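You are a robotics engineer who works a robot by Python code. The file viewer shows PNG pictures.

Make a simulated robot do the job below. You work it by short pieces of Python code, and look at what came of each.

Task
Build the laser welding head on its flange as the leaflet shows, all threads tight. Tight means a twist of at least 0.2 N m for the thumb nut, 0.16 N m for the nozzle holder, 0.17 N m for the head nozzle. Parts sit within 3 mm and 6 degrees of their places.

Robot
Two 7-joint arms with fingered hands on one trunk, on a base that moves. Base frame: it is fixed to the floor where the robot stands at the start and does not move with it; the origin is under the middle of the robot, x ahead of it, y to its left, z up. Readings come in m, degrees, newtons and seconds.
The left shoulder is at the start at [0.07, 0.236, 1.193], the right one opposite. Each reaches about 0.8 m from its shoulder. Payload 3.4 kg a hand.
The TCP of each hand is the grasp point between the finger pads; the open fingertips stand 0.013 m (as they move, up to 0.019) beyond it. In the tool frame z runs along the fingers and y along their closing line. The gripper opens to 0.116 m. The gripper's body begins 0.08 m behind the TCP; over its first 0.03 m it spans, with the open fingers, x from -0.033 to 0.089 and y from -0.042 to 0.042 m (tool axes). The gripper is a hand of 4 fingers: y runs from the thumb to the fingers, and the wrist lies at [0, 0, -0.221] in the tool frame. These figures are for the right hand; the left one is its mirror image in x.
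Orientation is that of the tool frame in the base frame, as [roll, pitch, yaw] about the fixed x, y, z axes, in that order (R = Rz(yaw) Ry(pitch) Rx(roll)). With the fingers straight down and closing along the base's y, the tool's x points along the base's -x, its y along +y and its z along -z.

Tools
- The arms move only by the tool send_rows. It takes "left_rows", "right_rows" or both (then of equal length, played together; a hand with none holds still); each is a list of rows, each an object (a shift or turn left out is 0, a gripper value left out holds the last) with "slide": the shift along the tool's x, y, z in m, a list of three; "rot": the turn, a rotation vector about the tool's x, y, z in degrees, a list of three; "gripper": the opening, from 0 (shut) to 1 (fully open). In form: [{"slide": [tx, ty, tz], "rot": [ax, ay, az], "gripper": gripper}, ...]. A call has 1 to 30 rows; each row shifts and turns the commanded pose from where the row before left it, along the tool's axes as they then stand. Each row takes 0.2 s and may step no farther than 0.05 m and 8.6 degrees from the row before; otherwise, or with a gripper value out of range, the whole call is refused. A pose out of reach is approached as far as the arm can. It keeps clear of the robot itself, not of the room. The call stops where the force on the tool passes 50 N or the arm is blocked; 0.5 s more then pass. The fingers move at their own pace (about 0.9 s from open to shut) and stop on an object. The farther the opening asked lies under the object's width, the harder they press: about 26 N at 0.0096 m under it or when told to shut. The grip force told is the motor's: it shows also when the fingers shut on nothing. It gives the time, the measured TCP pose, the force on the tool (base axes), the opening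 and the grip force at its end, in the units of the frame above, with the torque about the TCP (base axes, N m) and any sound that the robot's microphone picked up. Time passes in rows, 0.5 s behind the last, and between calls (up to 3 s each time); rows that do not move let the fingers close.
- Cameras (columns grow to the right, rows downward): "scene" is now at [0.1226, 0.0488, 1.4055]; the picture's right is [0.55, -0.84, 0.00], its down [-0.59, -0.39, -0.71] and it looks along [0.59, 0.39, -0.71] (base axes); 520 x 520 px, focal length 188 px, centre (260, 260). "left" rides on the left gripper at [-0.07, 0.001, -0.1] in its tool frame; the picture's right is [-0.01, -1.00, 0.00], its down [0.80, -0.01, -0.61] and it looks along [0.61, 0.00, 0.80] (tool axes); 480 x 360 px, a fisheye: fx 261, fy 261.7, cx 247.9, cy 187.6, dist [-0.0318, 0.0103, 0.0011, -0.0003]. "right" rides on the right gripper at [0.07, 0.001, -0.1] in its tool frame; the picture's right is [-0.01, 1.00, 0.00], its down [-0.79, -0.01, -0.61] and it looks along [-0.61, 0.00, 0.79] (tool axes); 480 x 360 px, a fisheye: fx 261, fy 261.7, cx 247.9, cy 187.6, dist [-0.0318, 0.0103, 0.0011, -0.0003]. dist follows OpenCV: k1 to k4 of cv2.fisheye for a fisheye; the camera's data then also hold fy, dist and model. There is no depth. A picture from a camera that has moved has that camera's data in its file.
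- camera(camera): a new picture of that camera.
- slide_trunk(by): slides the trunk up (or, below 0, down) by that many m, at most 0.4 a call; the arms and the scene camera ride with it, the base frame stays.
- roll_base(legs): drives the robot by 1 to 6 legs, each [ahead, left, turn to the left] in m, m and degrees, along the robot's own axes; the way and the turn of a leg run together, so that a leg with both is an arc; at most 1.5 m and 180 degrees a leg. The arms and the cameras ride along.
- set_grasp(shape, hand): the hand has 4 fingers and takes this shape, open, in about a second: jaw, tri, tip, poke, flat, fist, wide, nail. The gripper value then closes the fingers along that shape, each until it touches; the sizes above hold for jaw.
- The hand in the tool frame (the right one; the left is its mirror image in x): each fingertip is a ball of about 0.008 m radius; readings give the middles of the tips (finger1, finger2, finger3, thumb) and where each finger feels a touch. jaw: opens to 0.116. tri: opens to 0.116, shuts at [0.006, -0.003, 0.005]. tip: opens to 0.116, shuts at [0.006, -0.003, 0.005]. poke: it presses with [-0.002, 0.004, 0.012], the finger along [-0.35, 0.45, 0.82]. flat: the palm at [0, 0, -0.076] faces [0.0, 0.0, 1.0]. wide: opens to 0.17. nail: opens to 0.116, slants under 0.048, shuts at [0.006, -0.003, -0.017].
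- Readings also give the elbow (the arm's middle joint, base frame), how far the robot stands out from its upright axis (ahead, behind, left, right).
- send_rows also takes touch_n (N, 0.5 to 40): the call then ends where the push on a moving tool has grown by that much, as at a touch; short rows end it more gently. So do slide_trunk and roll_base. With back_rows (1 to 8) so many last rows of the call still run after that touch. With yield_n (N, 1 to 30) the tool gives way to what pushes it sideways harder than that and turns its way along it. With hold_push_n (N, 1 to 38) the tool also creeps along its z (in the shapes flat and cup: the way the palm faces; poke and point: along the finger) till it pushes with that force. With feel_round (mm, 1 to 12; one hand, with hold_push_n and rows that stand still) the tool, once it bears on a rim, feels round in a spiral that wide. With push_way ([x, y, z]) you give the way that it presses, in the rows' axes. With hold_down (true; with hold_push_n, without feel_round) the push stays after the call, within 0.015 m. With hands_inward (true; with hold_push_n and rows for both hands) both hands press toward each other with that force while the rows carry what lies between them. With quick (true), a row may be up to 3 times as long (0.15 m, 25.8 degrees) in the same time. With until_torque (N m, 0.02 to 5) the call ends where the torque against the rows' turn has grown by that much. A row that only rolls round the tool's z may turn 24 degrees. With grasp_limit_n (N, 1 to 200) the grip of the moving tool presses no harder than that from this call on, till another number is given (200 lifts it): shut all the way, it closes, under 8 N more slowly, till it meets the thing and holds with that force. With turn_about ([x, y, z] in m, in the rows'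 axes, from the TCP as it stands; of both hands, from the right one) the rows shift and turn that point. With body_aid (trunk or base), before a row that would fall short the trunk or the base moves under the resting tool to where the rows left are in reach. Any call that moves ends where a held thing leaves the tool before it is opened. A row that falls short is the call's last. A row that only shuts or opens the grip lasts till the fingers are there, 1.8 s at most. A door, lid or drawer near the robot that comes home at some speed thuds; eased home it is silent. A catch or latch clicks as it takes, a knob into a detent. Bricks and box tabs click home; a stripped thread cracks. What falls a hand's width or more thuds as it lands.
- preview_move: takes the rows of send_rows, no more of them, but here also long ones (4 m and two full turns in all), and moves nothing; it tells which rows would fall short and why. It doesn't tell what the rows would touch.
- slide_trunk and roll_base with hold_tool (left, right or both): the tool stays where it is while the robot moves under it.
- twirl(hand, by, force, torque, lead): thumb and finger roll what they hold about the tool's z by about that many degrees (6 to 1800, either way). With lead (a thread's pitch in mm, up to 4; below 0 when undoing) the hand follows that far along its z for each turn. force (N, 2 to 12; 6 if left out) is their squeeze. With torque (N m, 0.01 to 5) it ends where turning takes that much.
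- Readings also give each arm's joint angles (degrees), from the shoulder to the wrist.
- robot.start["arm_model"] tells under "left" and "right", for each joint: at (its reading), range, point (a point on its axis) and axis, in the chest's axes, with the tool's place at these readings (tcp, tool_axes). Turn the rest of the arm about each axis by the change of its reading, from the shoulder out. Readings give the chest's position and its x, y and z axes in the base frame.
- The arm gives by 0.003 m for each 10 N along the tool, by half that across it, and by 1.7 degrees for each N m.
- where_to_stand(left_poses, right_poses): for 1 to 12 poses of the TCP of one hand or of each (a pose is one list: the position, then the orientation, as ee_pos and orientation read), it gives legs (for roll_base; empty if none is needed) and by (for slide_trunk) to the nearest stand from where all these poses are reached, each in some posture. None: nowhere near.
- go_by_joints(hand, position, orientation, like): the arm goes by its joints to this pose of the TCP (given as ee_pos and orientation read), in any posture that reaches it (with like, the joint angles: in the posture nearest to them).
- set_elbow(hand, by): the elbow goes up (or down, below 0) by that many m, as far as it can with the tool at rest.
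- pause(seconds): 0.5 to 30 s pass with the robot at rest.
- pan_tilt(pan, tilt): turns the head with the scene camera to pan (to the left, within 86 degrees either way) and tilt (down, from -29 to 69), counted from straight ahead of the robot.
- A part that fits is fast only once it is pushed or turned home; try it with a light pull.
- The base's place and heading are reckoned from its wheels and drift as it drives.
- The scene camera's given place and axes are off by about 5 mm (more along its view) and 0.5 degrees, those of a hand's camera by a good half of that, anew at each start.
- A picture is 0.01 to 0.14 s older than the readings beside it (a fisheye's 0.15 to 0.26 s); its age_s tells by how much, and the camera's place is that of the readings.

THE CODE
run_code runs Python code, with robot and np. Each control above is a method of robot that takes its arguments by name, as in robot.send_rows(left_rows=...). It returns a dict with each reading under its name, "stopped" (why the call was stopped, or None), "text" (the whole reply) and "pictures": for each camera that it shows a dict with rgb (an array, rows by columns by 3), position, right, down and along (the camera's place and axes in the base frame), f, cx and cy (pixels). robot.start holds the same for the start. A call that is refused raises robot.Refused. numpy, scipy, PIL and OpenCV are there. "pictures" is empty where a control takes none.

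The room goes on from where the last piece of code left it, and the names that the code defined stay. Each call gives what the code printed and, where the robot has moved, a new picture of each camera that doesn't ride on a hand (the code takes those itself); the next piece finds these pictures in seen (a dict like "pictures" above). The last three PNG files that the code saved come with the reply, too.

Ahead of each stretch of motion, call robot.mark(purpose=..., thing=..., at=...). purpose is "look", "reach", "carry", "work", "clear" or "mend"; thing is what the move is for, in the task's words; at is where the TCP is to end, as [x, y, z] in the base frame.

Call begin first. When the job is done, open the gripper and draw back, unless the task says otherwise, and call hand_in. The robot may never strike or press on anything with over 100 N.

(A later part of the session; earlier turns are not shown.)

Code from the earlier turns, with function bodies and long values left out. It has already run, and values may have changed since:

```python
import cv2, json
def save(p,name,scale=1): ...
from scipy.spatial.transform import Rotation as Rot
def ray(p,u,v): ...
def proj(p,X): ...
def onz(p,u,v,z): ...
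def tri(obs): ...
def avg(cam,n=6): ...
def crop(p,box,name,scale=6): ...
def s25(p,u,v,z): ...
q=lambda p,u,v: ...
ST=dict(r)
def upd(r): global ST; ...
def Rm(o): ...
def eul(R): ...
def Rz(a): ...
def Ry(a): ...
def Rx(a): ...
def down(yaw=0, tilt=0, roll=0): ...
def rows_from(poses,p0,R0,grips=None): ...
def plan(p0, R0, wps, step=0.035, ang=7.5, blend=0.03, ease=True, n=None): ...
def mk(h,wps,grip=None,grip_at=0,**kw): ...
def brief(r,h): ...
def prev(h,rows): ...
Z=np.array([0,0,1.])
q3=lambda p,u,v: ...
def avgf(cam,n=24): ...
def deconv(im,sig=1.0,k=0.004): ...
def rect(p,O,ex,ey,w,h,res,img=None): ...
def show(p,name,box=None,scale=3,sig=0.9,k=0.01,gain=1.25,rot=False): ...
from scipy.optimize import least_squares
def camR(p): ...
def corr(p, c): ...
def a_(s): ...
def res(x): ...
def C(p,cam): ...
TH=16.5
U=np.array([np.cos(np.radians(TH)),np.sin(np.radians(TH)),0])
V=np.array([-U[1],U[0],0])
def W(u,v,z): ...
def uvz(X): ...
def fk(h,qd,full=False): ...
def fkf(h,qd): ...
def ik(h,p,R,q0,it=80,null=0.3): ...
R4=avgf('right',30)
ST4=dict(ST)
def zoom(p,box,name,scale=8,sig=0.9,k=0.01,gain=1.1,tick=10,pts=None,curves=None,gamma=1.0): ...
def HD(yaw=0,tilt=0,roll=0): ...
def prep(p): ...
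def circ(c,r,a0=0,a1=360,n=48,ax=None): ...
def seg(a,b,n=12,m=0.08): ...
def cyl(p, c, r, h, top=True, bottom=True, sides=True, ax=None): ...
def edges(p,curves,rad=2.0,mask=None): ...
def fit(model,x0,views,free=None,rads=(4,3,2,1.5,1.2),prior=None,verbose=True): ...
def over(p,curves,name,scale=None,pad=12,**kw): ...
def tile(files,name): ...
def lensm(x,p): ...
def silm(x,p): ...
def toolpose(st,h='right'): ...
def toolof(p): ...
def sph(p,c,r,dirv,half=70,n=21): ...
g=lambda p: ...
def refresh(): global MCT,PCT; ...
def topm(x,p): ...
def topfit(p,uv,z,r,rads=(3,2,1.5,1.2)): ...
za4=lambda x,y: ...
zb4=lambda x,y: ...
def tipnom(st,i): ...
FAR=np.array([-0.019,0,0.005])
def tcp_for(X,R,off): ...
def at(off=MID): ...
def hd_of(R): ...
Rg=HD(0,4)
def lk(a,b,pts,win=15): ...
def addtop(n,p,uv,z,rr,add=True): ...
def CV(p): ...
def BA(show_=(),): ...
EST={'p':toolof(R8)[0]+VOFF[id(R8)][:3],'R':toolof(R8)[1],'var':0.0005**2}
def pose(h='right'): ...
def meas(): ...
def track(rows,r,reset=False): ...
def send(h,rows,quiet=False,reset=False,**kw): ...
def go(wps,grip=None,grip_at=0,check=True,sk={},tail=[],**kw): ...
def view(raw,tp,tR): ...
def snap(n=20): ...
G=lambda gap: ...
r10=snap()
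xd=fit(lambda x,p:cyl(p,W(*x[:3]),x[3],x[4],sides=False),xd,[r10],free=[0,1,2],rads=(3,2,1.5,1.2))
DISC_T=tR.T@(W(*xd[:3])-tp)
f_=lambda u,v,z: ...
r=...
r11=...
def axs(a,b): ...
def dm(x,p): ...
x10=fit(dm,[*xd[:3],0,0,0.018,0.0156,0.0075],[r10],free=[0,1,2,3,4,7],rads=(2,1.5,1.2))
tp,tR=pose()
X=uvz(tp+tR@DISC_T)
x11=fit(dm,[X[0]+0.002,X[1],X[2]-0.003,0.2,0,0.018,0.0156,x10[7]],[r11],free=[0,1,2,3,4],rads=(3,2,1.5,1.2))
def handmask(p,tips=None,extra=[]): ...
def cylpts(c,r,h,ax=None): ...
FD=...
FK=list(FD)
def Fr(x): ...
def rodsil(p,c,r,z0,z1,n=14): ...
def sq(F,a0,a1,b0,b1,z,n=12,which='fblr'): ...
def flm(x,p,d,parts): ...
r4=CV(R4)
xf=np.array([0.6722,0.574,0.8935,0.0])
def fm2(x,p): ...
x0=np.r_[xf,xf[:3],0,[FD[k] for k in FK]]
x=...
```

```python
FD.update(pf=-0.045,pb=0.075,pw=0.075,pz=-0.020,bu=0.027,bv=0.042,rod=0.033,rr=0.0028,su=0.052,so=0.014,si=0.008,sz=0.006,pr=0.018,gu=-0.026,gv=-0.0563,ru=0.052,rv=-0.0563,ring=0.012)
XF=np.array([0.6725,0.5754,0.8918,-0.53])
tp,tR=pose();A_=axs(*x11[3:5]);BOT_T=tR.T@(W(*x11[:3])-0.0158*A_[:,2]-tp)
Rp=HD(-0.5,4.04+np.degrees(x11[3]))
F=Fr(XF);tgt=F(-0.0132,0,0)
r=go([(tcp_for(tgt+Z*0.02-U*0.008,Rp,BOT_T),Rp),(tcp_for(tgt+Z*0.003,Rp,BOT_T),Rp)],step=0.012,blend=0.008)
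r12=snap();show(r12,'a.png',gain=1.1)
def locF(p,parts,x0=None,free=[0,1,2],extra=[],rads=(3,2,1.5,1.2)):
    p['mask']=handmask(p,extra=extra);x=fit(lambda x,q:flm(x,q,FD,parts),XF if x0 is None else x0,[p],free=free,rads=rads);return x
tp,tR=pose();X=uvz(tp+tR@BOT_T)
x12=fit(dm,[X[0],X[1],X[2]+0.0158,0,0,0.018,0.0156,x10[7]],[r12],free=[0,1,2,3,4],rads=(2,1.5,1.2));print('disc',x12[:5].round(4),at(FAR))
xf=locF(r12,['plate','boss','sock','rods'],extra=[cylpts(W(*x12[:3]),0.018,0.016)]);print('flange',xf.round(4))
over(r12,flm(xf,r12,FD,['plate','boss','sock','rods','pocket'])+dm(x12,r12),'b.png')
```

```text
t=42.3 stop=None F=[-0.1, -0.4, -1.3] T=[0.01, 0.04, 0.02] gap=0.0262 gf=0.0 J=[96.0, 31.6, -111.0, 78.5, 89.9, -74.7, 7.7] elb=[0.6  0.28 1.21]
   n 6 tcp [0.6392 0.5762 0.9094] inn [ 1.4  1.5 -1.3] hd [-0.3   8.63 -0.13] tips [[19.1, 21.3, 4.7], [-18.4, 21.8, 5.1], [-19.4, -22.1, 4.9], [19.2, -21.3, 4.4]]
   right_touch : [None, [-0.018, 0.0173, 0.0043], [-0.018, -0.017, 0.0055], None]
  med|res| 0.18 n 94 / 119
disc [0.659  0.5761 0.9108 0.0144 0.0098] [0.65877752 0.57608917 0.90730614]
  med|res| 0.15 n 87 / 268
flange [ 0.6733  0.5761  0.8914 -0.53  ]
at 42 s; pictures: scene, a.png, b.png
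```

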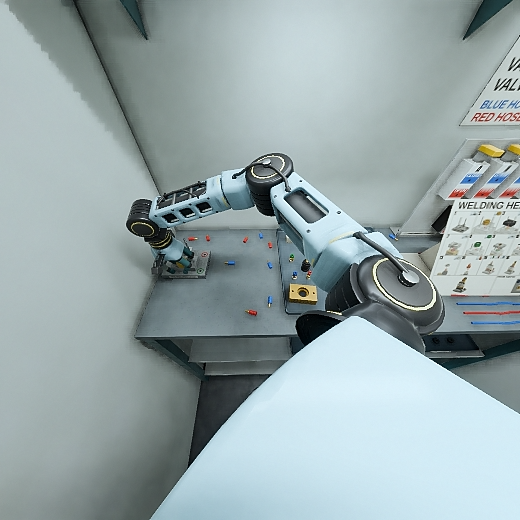

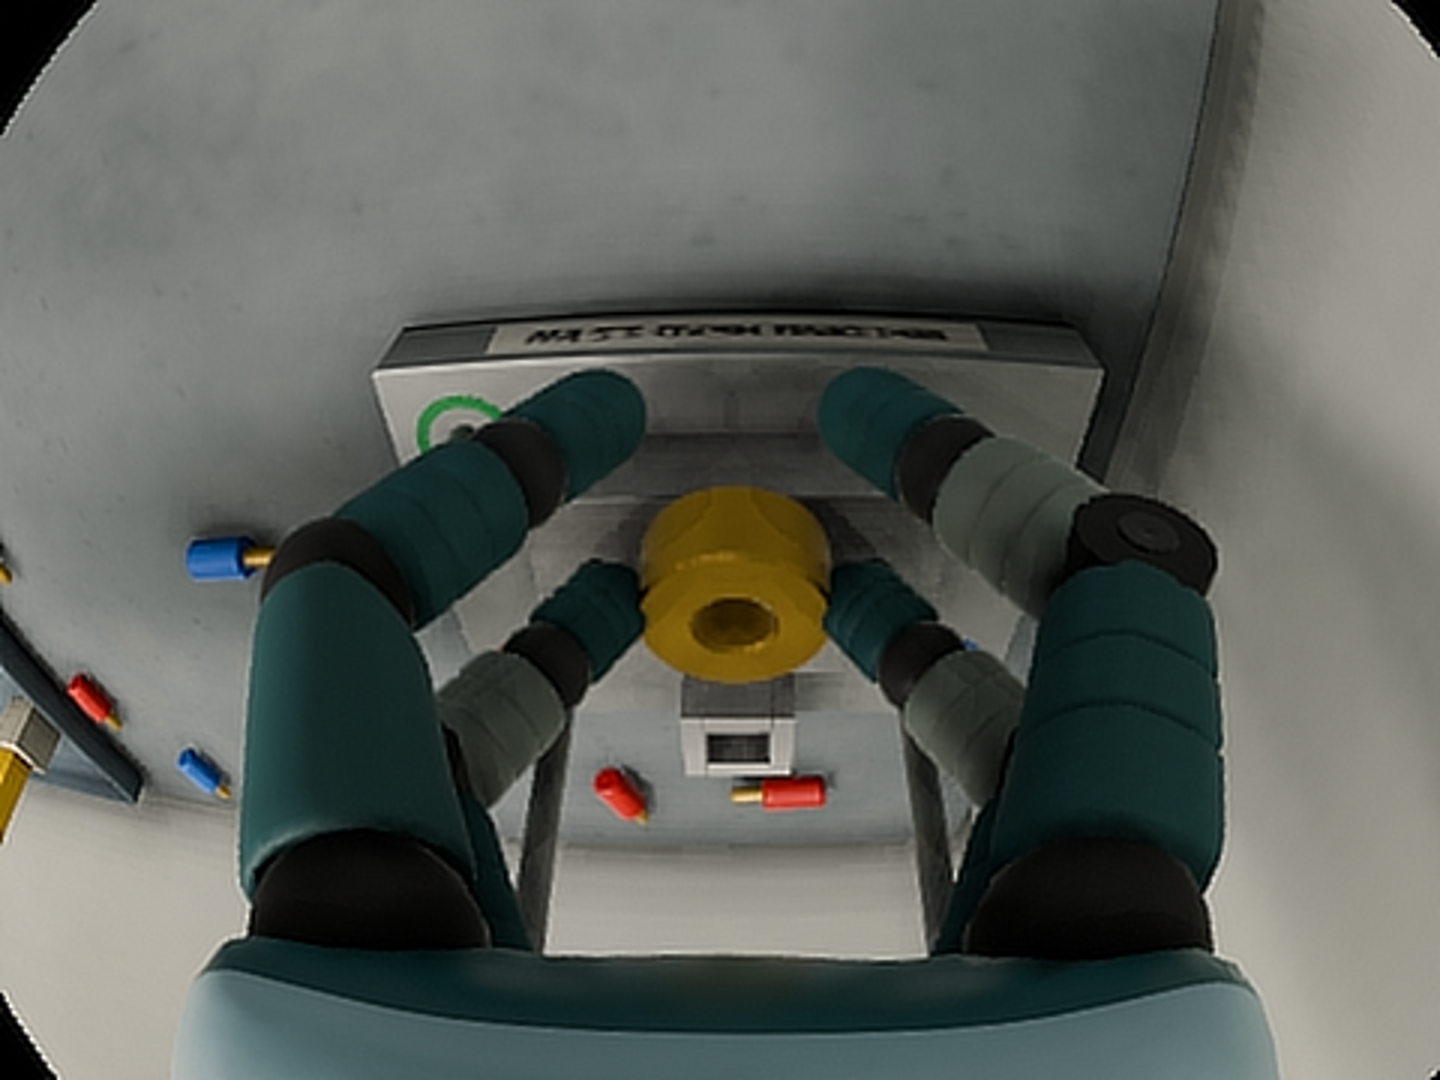

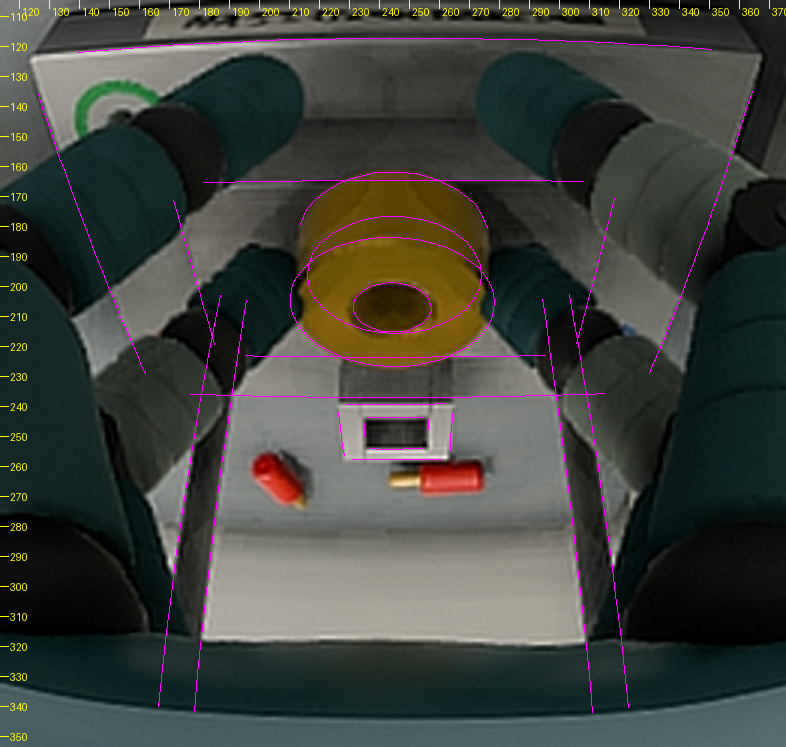

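```python
XF=xf.copy();F=Fr(XF);Uf=F(1,0,0)-F(0,0,0);Vf=F(0,1,0)-F(0,0,0)
def rel(d,grip=None,n=1):
    # rows for a straight shift d (base axes), orientation kept
    R=EST['R'];rows=[{'slide':(R.T@np.asarray(d)/n).tolist()} for i in range(n)]
    if grip is not None: rows[0]['gripper']=grip
    return rows
rows=rel(Uf*0.001-Z*0.0033,n=2)+[{}]+[{'gripper':G(0.043)}]+rel(-Uf*0.024-Z*0.0015,n=3)+[{'gripper':G(0.016)}]
r=send('right',rows)
r13=snap();show(r13,'a.png',gain=1.1)
x13=fit(dm,[0.660,0.5761,0.9073,0,0,0.018,0.0156,x10[7]],[r13],free=[0,1,2,3,4],rads=(3,2,1.5,1.2));print('disc',x13[:5].round(4),at(FAR))
xf=locF(r13,['plate','boss','sock','rods'],extra=[cylpts(W(*x13[:3]),0.018,0.016)]);print('flange',xf.round(4))
over(r13,flm(xf,r13,FD,['plate','boss','sock','rods','pocket'])+dm(x13,r13),'b.png')
```

```text
t=46.6 stop=None F=[0.7, 0.3, 6.0] T=[-0.02, -0.13, 0.0] gap=0.016 gf=0.0 J=[96.0, 31.3, -110.9, 82.4, 88.7, -75.0, 12.2] elb=[0.6  0.28 1.21]
   n 8 tcp [0.6162 0.5766 0.9053] inn [-0.2  0.6  2.2] hd [-0.32  8.73 -0.1 ] tips [[19.3, 14.3, 5.0], [-18.8, 16.7, 5.2], [-18.9, -15.6, 5.2], [19.7, -15.2, 3.6]]
   right_touch : [None, [-0.0168, 0.0127, 0.0087], [-0.016, -0.0139, 0.0084], None]
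  med|res| 0.13 n 50 / 119
disc [0.6561 0.576  0.9093 0.0316 0.0334] [0.63572727 0.57648179 0.90322637]
  med|res| 0.16 n 74 / 268
flange [ 0.673   0.5771  0.889  -0.53  ]
at 47 s; pictures: scene, a.png, b.png
```

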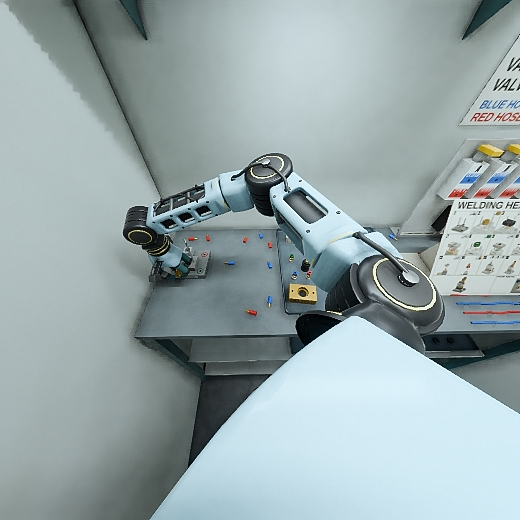

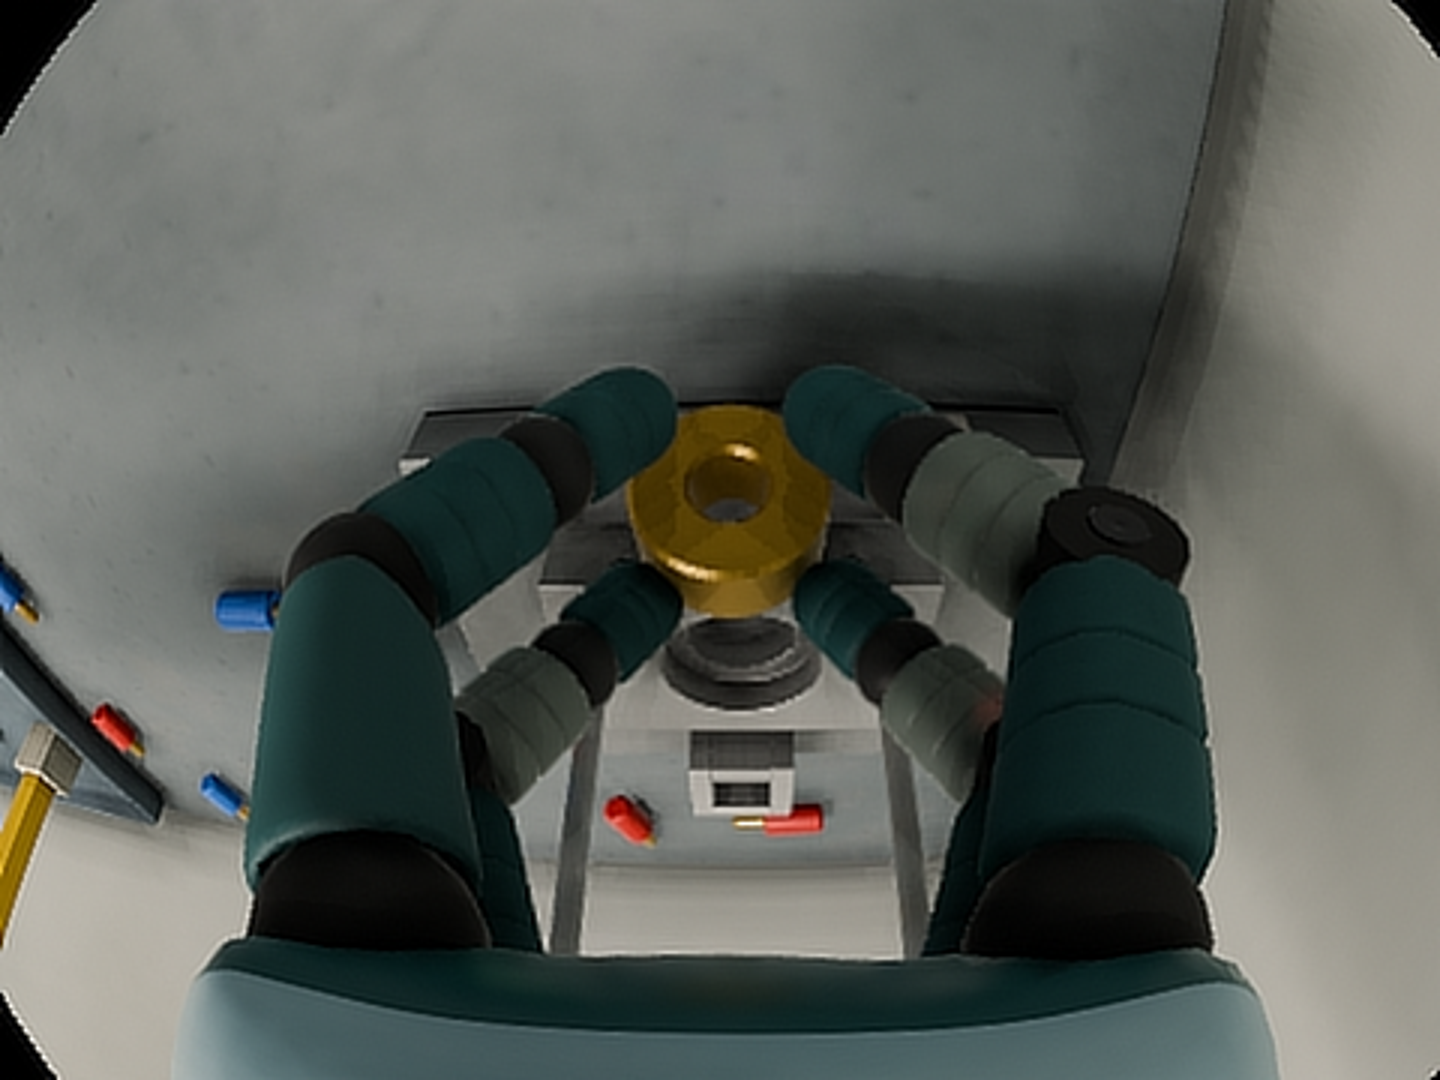

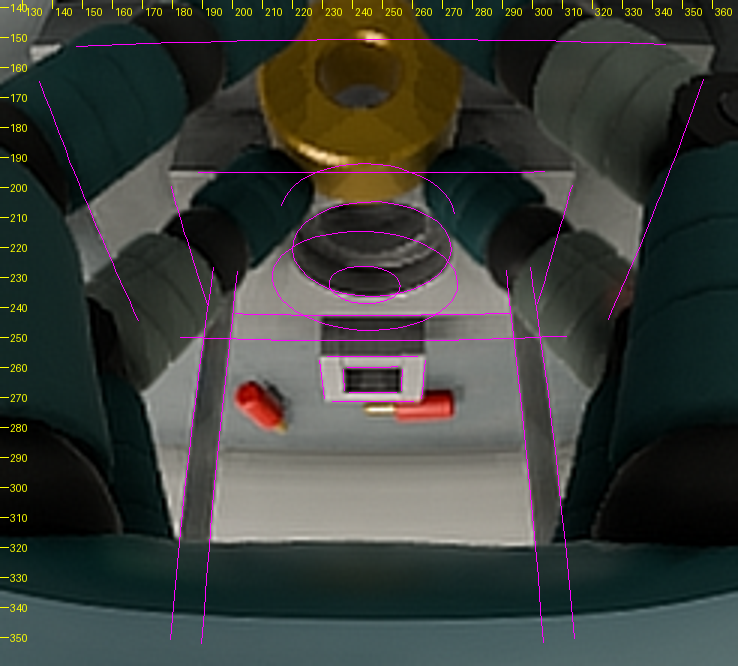

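```python
print(r['text'])
def dm2(x,p):
    A_=axs(x[3],x[4]);c=W(*x[:3]);return cyl(p,c,x[5],x[6],ax=A_,sides=False)+[circ(c,x[7],ax=A_)]
o,d_=ray(r13,243,161);X=uvz(o+d_*0.139)
r13['mask']=handmask(r13,tips=np.array(r['right_fingertips'])[[0,3]])
x13=fit(dm2,[*X,np.radians(-62),0,0.018,0.0156,0.0072],[r13],free=[0,1,2,3,4],rads=(3,2,1.5,1.2));print(x13,np.degrees(x13[3:5]))
over(r13,dm2(x13,r13),'a.png',gamma=0.7)
A_=axs(*x13[3:5]);c=W(*x13[:3])
for nm,X in [('top near',c-A_[:,0]*.018),('top far',c+A_[:,0]*.018),('bot near',c-A_[:,0]*.018-A_[:,2]*.016),('bot far',c+A_[:,0]*.018-A_[:,2]*.016),('com',c-A_[:,2]*.008)]: print(nm,((uvz(X)-xf[:3])*1e3).round(1))
tp,tR=pose()
for t in r['right_fingertips']: print(((uvz(tp+tR@np.array(t))-xf[:3])*1e3).round(1))
S9=avgf('scene',6);zoom(S9,(135,230,215,295),'b.png',13,sig=0,gain=1.3,gamma=0.8)
```

```text
time: 46.6
left_ee_pos: [-0.135, 0.544, 0.4294]
left_orientation: [-179.9, 20.0, -113.1]
left_force: [0.2, -0.4, 0.4]
left_wrist_torque: [-0.03, 0.02, 0.03]
left_finger_gap: 0.0162
left_gripper_force: 0.0
left_shape: jaw
left_fingertips: [[-0.0189, 0.0169, 0.005], [0.0193, 0.0162, 0.0055], [0.0203, -0.0168, 0.0049], [-0.0192, -0.0169, 0.0045]]
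left_joint angles: [-21.3, 4.4, -3.3, 43.4, -148.5, 2.1, -116.0]
left_elbow: [-0.1924, 0.3898, 0.9315]
right_ee_pos: [0.4268, 0.7289, 0.9071]
right_orientation: [-180.0, 9.0, -163.9]
right_force: [0.7, 0.3, 6.0]
right_wrist_torque: [-0.02, -0.13, 0.0]
right_finger_gap: 0.016
right_gripper_force: 0.0
right_shape: tip
right_fingertips: [[0.0193, 0.0143, 0.005], [-0.0188, 0.0167, 0.0052], [-0.0189, -0.0156, 0.0052], [0.0197, -0.0152, 0.0036]]
right_touch: [-, [-0.0168, 0.0127, 0.0087], [-0.016, -0.0139, 0.0084], -]
right_joint angles: [96.0, 31.3, -110.9, 82.4, 88.7, -75.0, 12.2]
right_elbow: [0.4981, 0.4412, 1.2094]
right joints allow a turn about the tool's z of: [160.0, -180.0]
trunk travel left (down, up): [-0.7, 0.24]
robot x, y, heading: [0.0421, 0.2892, 66.8]
stands out: [0.61, 0.263, 0.319, 0.43]
chest position: [0.0465, 0.2916, 1.1945]
chest axes: [[0.3937, 0.9193, -0.0009], [-0.9193, 0.3937, 0.0], [0.0003, 0.0008, 1.0]]
head pan, tilt: [-50.0, 50.0]
  med|res| 0.19 n 61 / 119
[ 0.61135137  0.57594074  0.89794203 -1.15777541 -0.02737921  0.018
  0.0156      0.0072    ] [-66.33564439  -1.56871293]
top near [-68.8  -1.4  -7.6]
top far [-54.4  -0.9  25.4]
bot near [-54.2  -1.8 -14. ]
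bot far [-39.7  -1.2  19. ]
com [-54.3  -1.3   5.7]
[-75.   13.9   8.4]
[-37.3  16.1  13.9]
[-37.4 -16.2  14. ]
[-75.8 -15.6   9.7]
at 47 s; pictures: a.png, b.png
```

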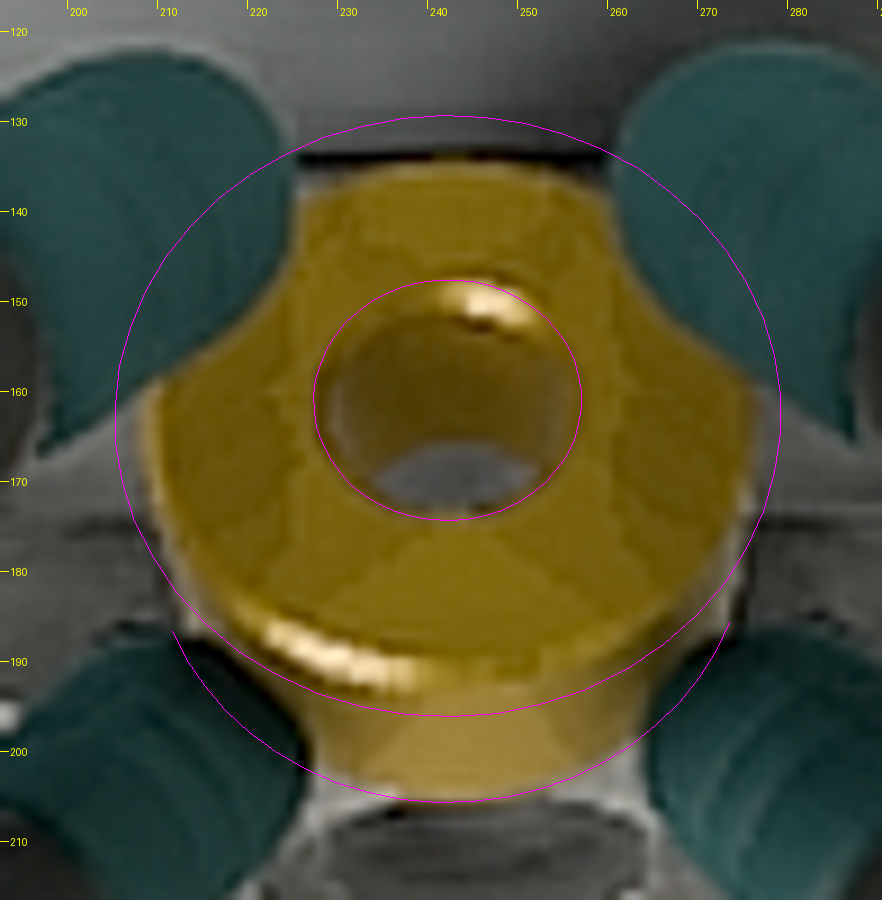

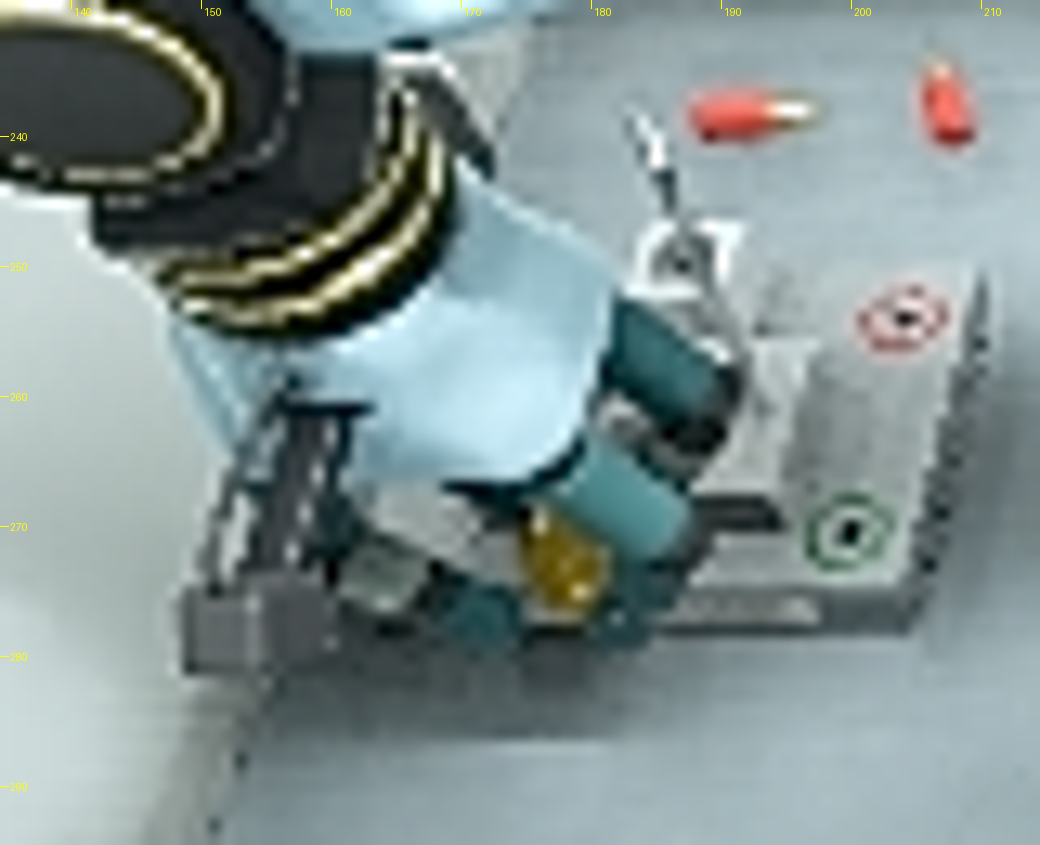

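```python
pts_top=[(243,134.6),(229,137),(257,137.5),(209,163),(209.6,172),(213.5,180),(222,187.5),(232,191.5),(243,192.7),(255,191),(266,185),(273,177),(276,165)]
pts_bot=[(243,205.4),(233,204),(253,204)]
def rs(x):
    A_=axs(x[3],x[4]);c=W(*x[:3]);o=[]
    a=proj(r13,circ(c,0.0178,n=720,ax=A_));b=proj(r13,circ(c-A_[:,2]*0.0157,0.0178,n=720,ax=A_))
    for q_ in pts_top:o.append(np.linalg.norm(a-q_,axis=1).min())
    for q_ in pts_bot:o.append(np.linalg.norm(b-q_,axis=1).min())
    return np.array(o)
o,d_=ray(r13,242.5,163);X=uvz(o+d_*0.139)
s=least_squares(rs,[*X,np.radians(-71),0],x_scale=[1e-3]*3+[.05]*2,diff_step=None);x13=np.r_[s.x,0.0178,0.0157,0.0072];print(s.fun.round(1),np.degrees(s.x[3:]))
over(r13,dm2(x13,r13),'a.png',gamma=0.7)
A_=axs(*x13[3:5]);c=W(*x13[:3])
for nm,X in [('top near',c-A_[:,0]*.018),('top far',c+A_[:,0]*.018),('bot near',c-A_[:,0]*.018-A_[:,2]*.016),('bot far',c+A_[:,0]*.018-A_[:,2]*.016),('com',c-A_[:,2]*.008)]: print(nm,((uvz(X)-xf[:3])*1e3).round(1))
print(uvz(onz(r13,244,133.5,0.8525))-xf[:3])
for z in (0.849,0.851,0.853,0.855): print(z,uvz(onz(r13,141.5,136.5,z))-xf[:3])
za=zoom(r13,(125,115,370,260),'b.png',5,gamma=0.7)
```

```text
[0.2 0.3 0.1 0.6 0.1 0.3 0.2 0.2 0.3 0.1 0.1 0.2 0.6 0.1 0.1 0.3] [-72.4015965   -0.98130637]
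top near [-60.4  -1.5 -15.1]
top far [-49.5  -1.1  19.2]
bot near [-45.1  -1.7 -19.9]
bot far [-34.3  -1.3  14.4]
com [-47.3  -1.4  -0.3]
[-0.04640809 -0.00097417 -0.03653159]
0.849 [-0.04517178 -0.07417438 -0.04003159]
0.851 [-0.04652322 -0.07312402 -0.03803159]
0.853 [-0.04787467 -0.07207365 -0.03603159]
0.855 [-0.04922611 -0.07102328 -0.03403159]
at 47 s; pictures: a.png, b.png
```

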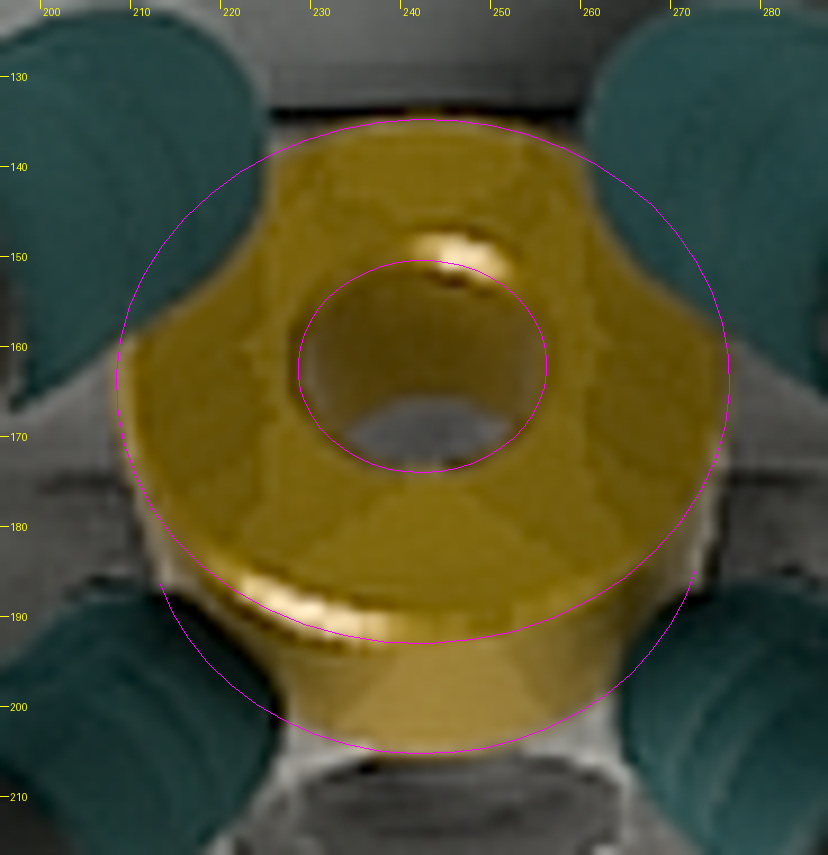

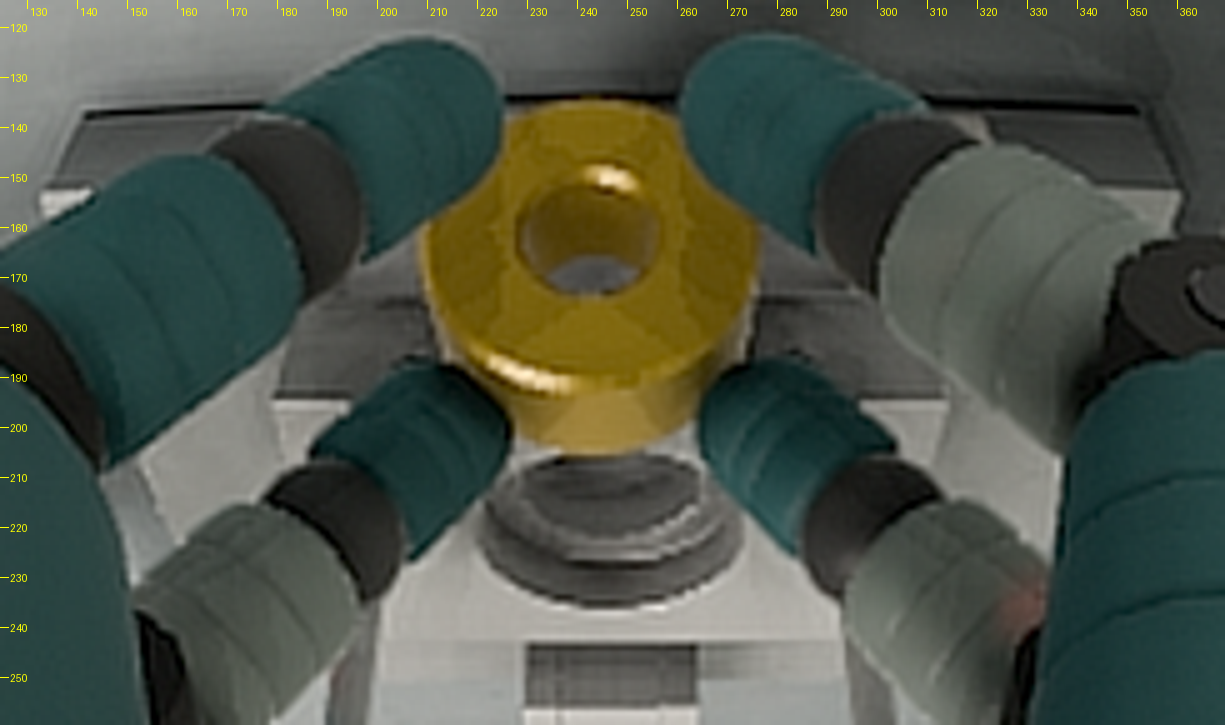

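```python
robot.mark(purpose='mend',thing='brass disc',at=(EST['p']+Uf*0.008-Z*0.003).round(3).tolist())
rows=[]
for du,dz in [(1.4,-0.3),(1.4,-0.4),(1.4,-0.45),(1.4,-0.55),(1.3,-0.55),(1.2,-0.6)]: rows+=rel((Uf*du+Z*dz)*1e-3)
r=send('right',rows)
r14=snap();show(r14,'a.png',gain=1.1)
```

```text
t=48.5 stop=None F=[2.1, 1.3, 6.1] T=[-0.02, -0.13, -0.01] gap=0.0159 gf=0.1 J=[95.5, 31.3, -110.8, 80.9, 88.7, -74.7, 10.7] elb=[0.6  0.28 1.21]
   n 6 tcp [0.6245 0.5764 0.9028] inn [ 0.8 -0.5  1.6] hd [-0.34  8.78 -0.1 ] tips [[18.5, 15.8, 5.1], [-18.8, 16.7, 5.2], [-18.9, -15.6, 5.2], [19.7, -15.2, 3.6]]
   right_touch : [None, [-0.0152, 0.0123, 0.0095], [-0.0147, -0.0126, 0.0073], None]
at 49 s; pictures: scene, a.png
```

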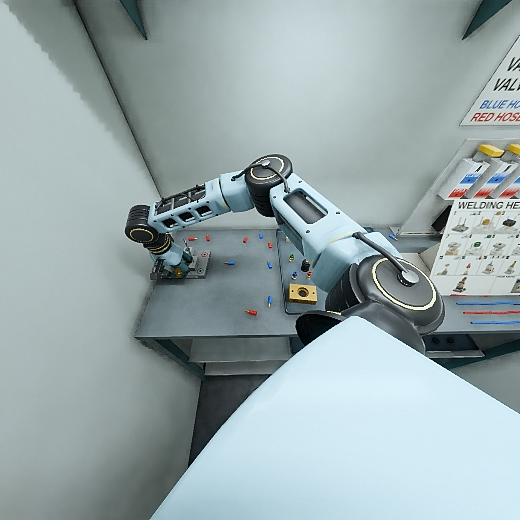

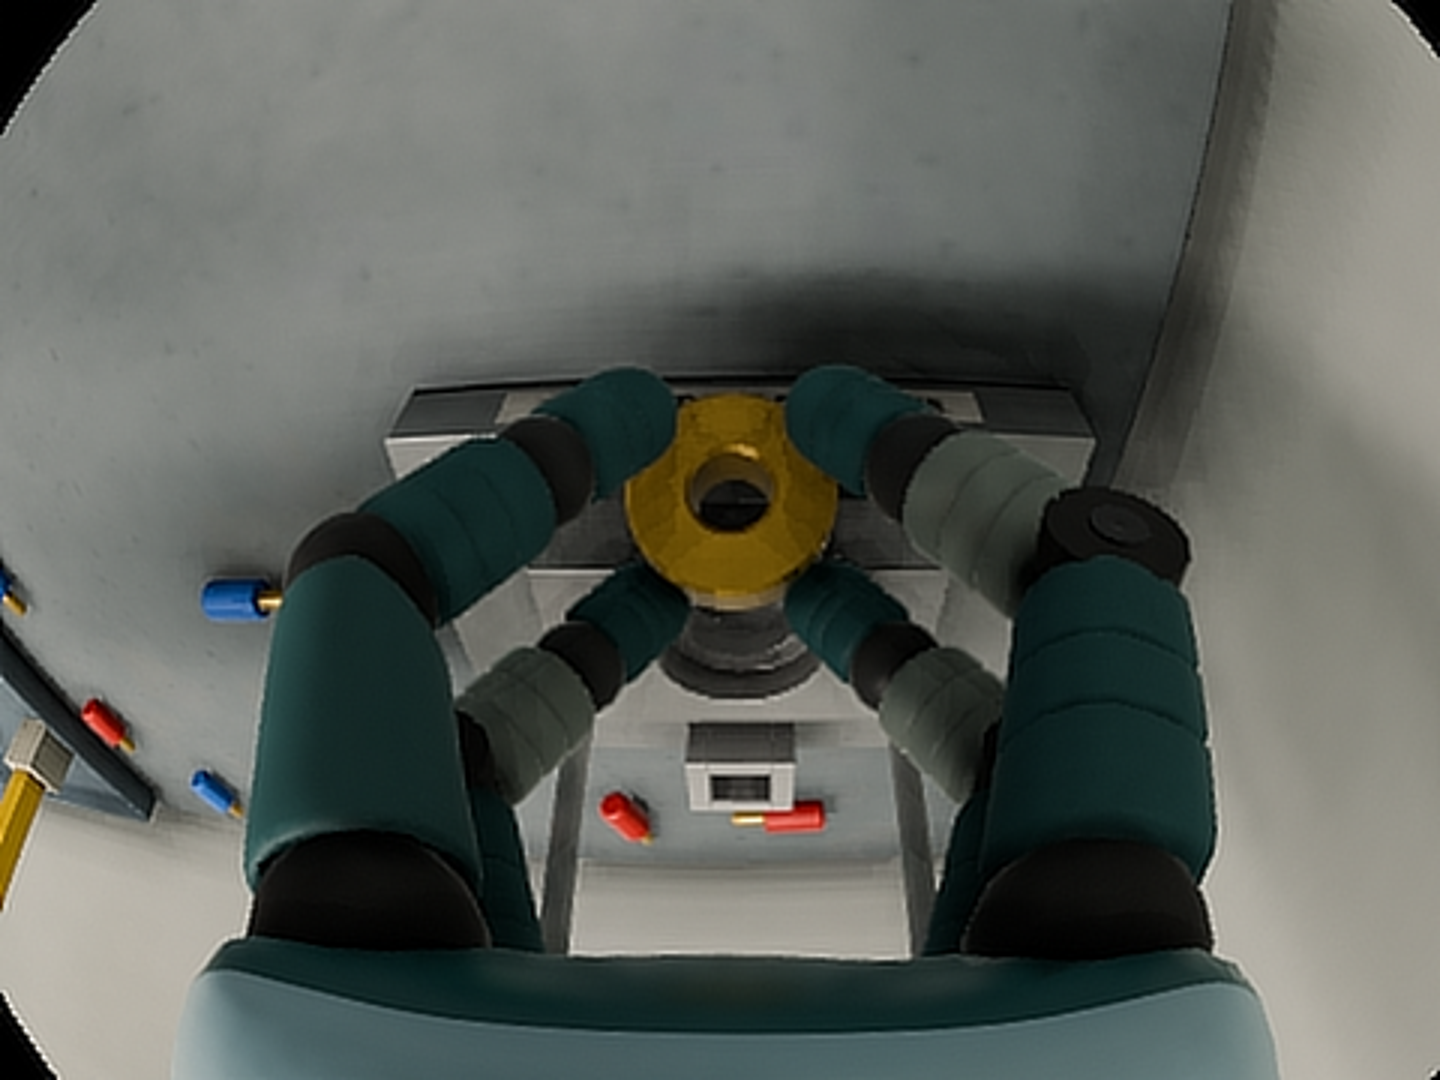

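```python
t0=ST['time']
r=send('right',[{'gripper':G(0.048)}]);print('took',r['time']-t0)
r15=snap();show(r15,'a.png',gain=1.1)
```

```text
t=50.2 stop=None F=[-0.9, 1.1, 0.9] T=[-0.04, 0.0, 0.02] gap=0.0482 gf=0.0 J=[95.5, 31.3, -110.6, 80.7, 88.7, -74.9, 10.6] elb=[0.6  0.28 1.21]
   n 1 tcp [0.6245 0.5764 0.9028] inn [0.6 0.5 2.7] hd [-0.34  8.78 -0.1 ] tips [[19.0, 32.0, 4.8], [-18.5, 32.4, 4.8], [-18.3, -33.0, 3.6], [19.2, -31.9, 5.5]]
   left_mean force : [-0.18, 0.08, -0.09]
   right_mean force : [-0.08, 0.1, 0.11]
took 1.7000000000000028
at 50 s; pictures: scene, a.png
```

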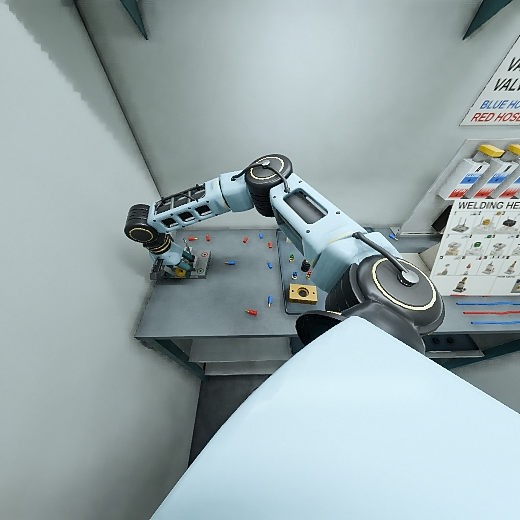

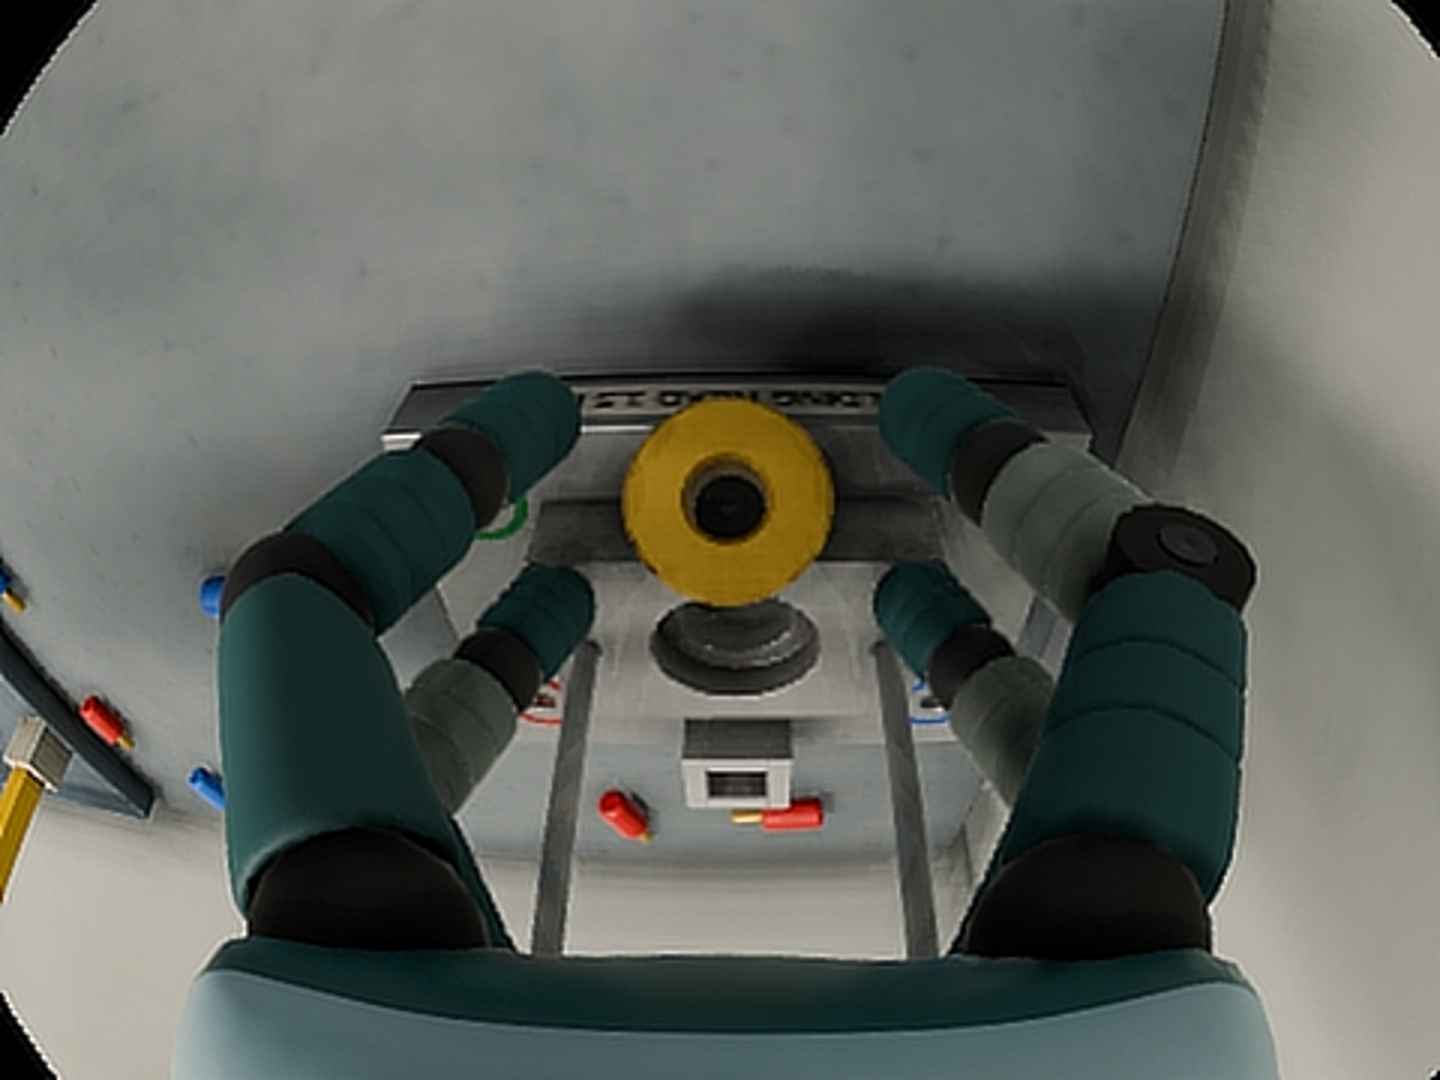

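```python
o,d_=ray(r15,242.5,166.5);X=uvz(o+d_*0.134)
r15['mask']=handmask(r15)
def dm3(x,p):
    A_=axs(x[3],x[4]);c=W(*x[:3]);return [circ(c,0.018,ax=A_),circ(c,x[5],ax=A_)]
x15=fit(dm3,[*X,np.radians(-48),0,0.0075],[r15],free=[0,1,2,5],rads=(3,2,1.5,1.2));print(x15)
A_=axs(*x15[3:5]);c=W(*x15[:3])
xf=locF(r15,['plate','boss','sock','rods'],extra=[cylpts(c,0.018,0.016,A_)]);print('flange',xf.round(4))
for nm,X in [('bot near',c-A_[:,0]*.018-A_[:,2]*.016),('com',c-A_[:,2]*.008)]: print(nm,((uvz(X)-xf[:3])*1e3).round(1))
print('edge to face',(Fr(xf)(-0.027,0,0)-c)@A_[:,2])
xp=fit(lambda x,p:[circ(Fr(xf)(x[0],x[1],0),x[2],-110,110,30)],[0,0,0.018],[r15],rads=(2,1.5,1.2));print('pocket',xp)
over(r15,flm(xf,r15,FD,['plate','boss','sock','rods','pocket'])+dm3(x15,r15),'b.png')
def anchor(xf):
    # shift my pose estimate so that the flange stays at XF
    d=W(*XF[:3])-W(*xf[:3]);EST['p']=EST['p']+d;EST['var']=0.0002**2;print('anchor shift mm',(uvz(d)*1e3).round(2));return d
d=anchor(xf);c=c+d
Rg2=HD(-0.5,-12)
go([(tcp_for(c-A_[:,2]*0.006,Rg2,FAR),Rg2)],step=0.008)
r16=snap();show(r16,'a.png',gain=1.1)
```

```text
med|res| 0.28 n 76 / 96
[ 0.6277128   0.57519323  0.89083842 -0.83775804  0.          0.00750247]
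  med|res| 0.18 n 77 / 268
flange [ 0.6725  0.5759  0.8906 -0.53  ]
bot near [-45.   -0.7 -23.8]
com [-38.9  -0.7  -5.1]
edge to face -0.013428637021239014
  med|res| 0.12 n 30 / 30
pocket [-0.00319309 -0.00010452  0.01801308]
anchor shift mm [0.74 0.17 0.83]
t=51.7 stop=None F=[-0.1, 0.7, -0.5] T=[-0.02, 0.01, 0.03] gap=0.0481 gf=0.0 J=[87.8, 32.0, -102.2, 66.5, 105.5, -78.3, -7.2] elb=[0.6  0.28 1.18]
   n 5 tcp [0.6153 0.5755 0.8964] inn [-0.9 -0.  -1.5] hd [ -0.73 -11.73  -0.07] tips [[19.0, 32.0, 4.8], [-19.4, 31.7, 5.6], [-19.0, -31.8, 3.7], [19.2, -31.9, 5.5]]
at 52 s; pictures: scene, b.png, a.png
```

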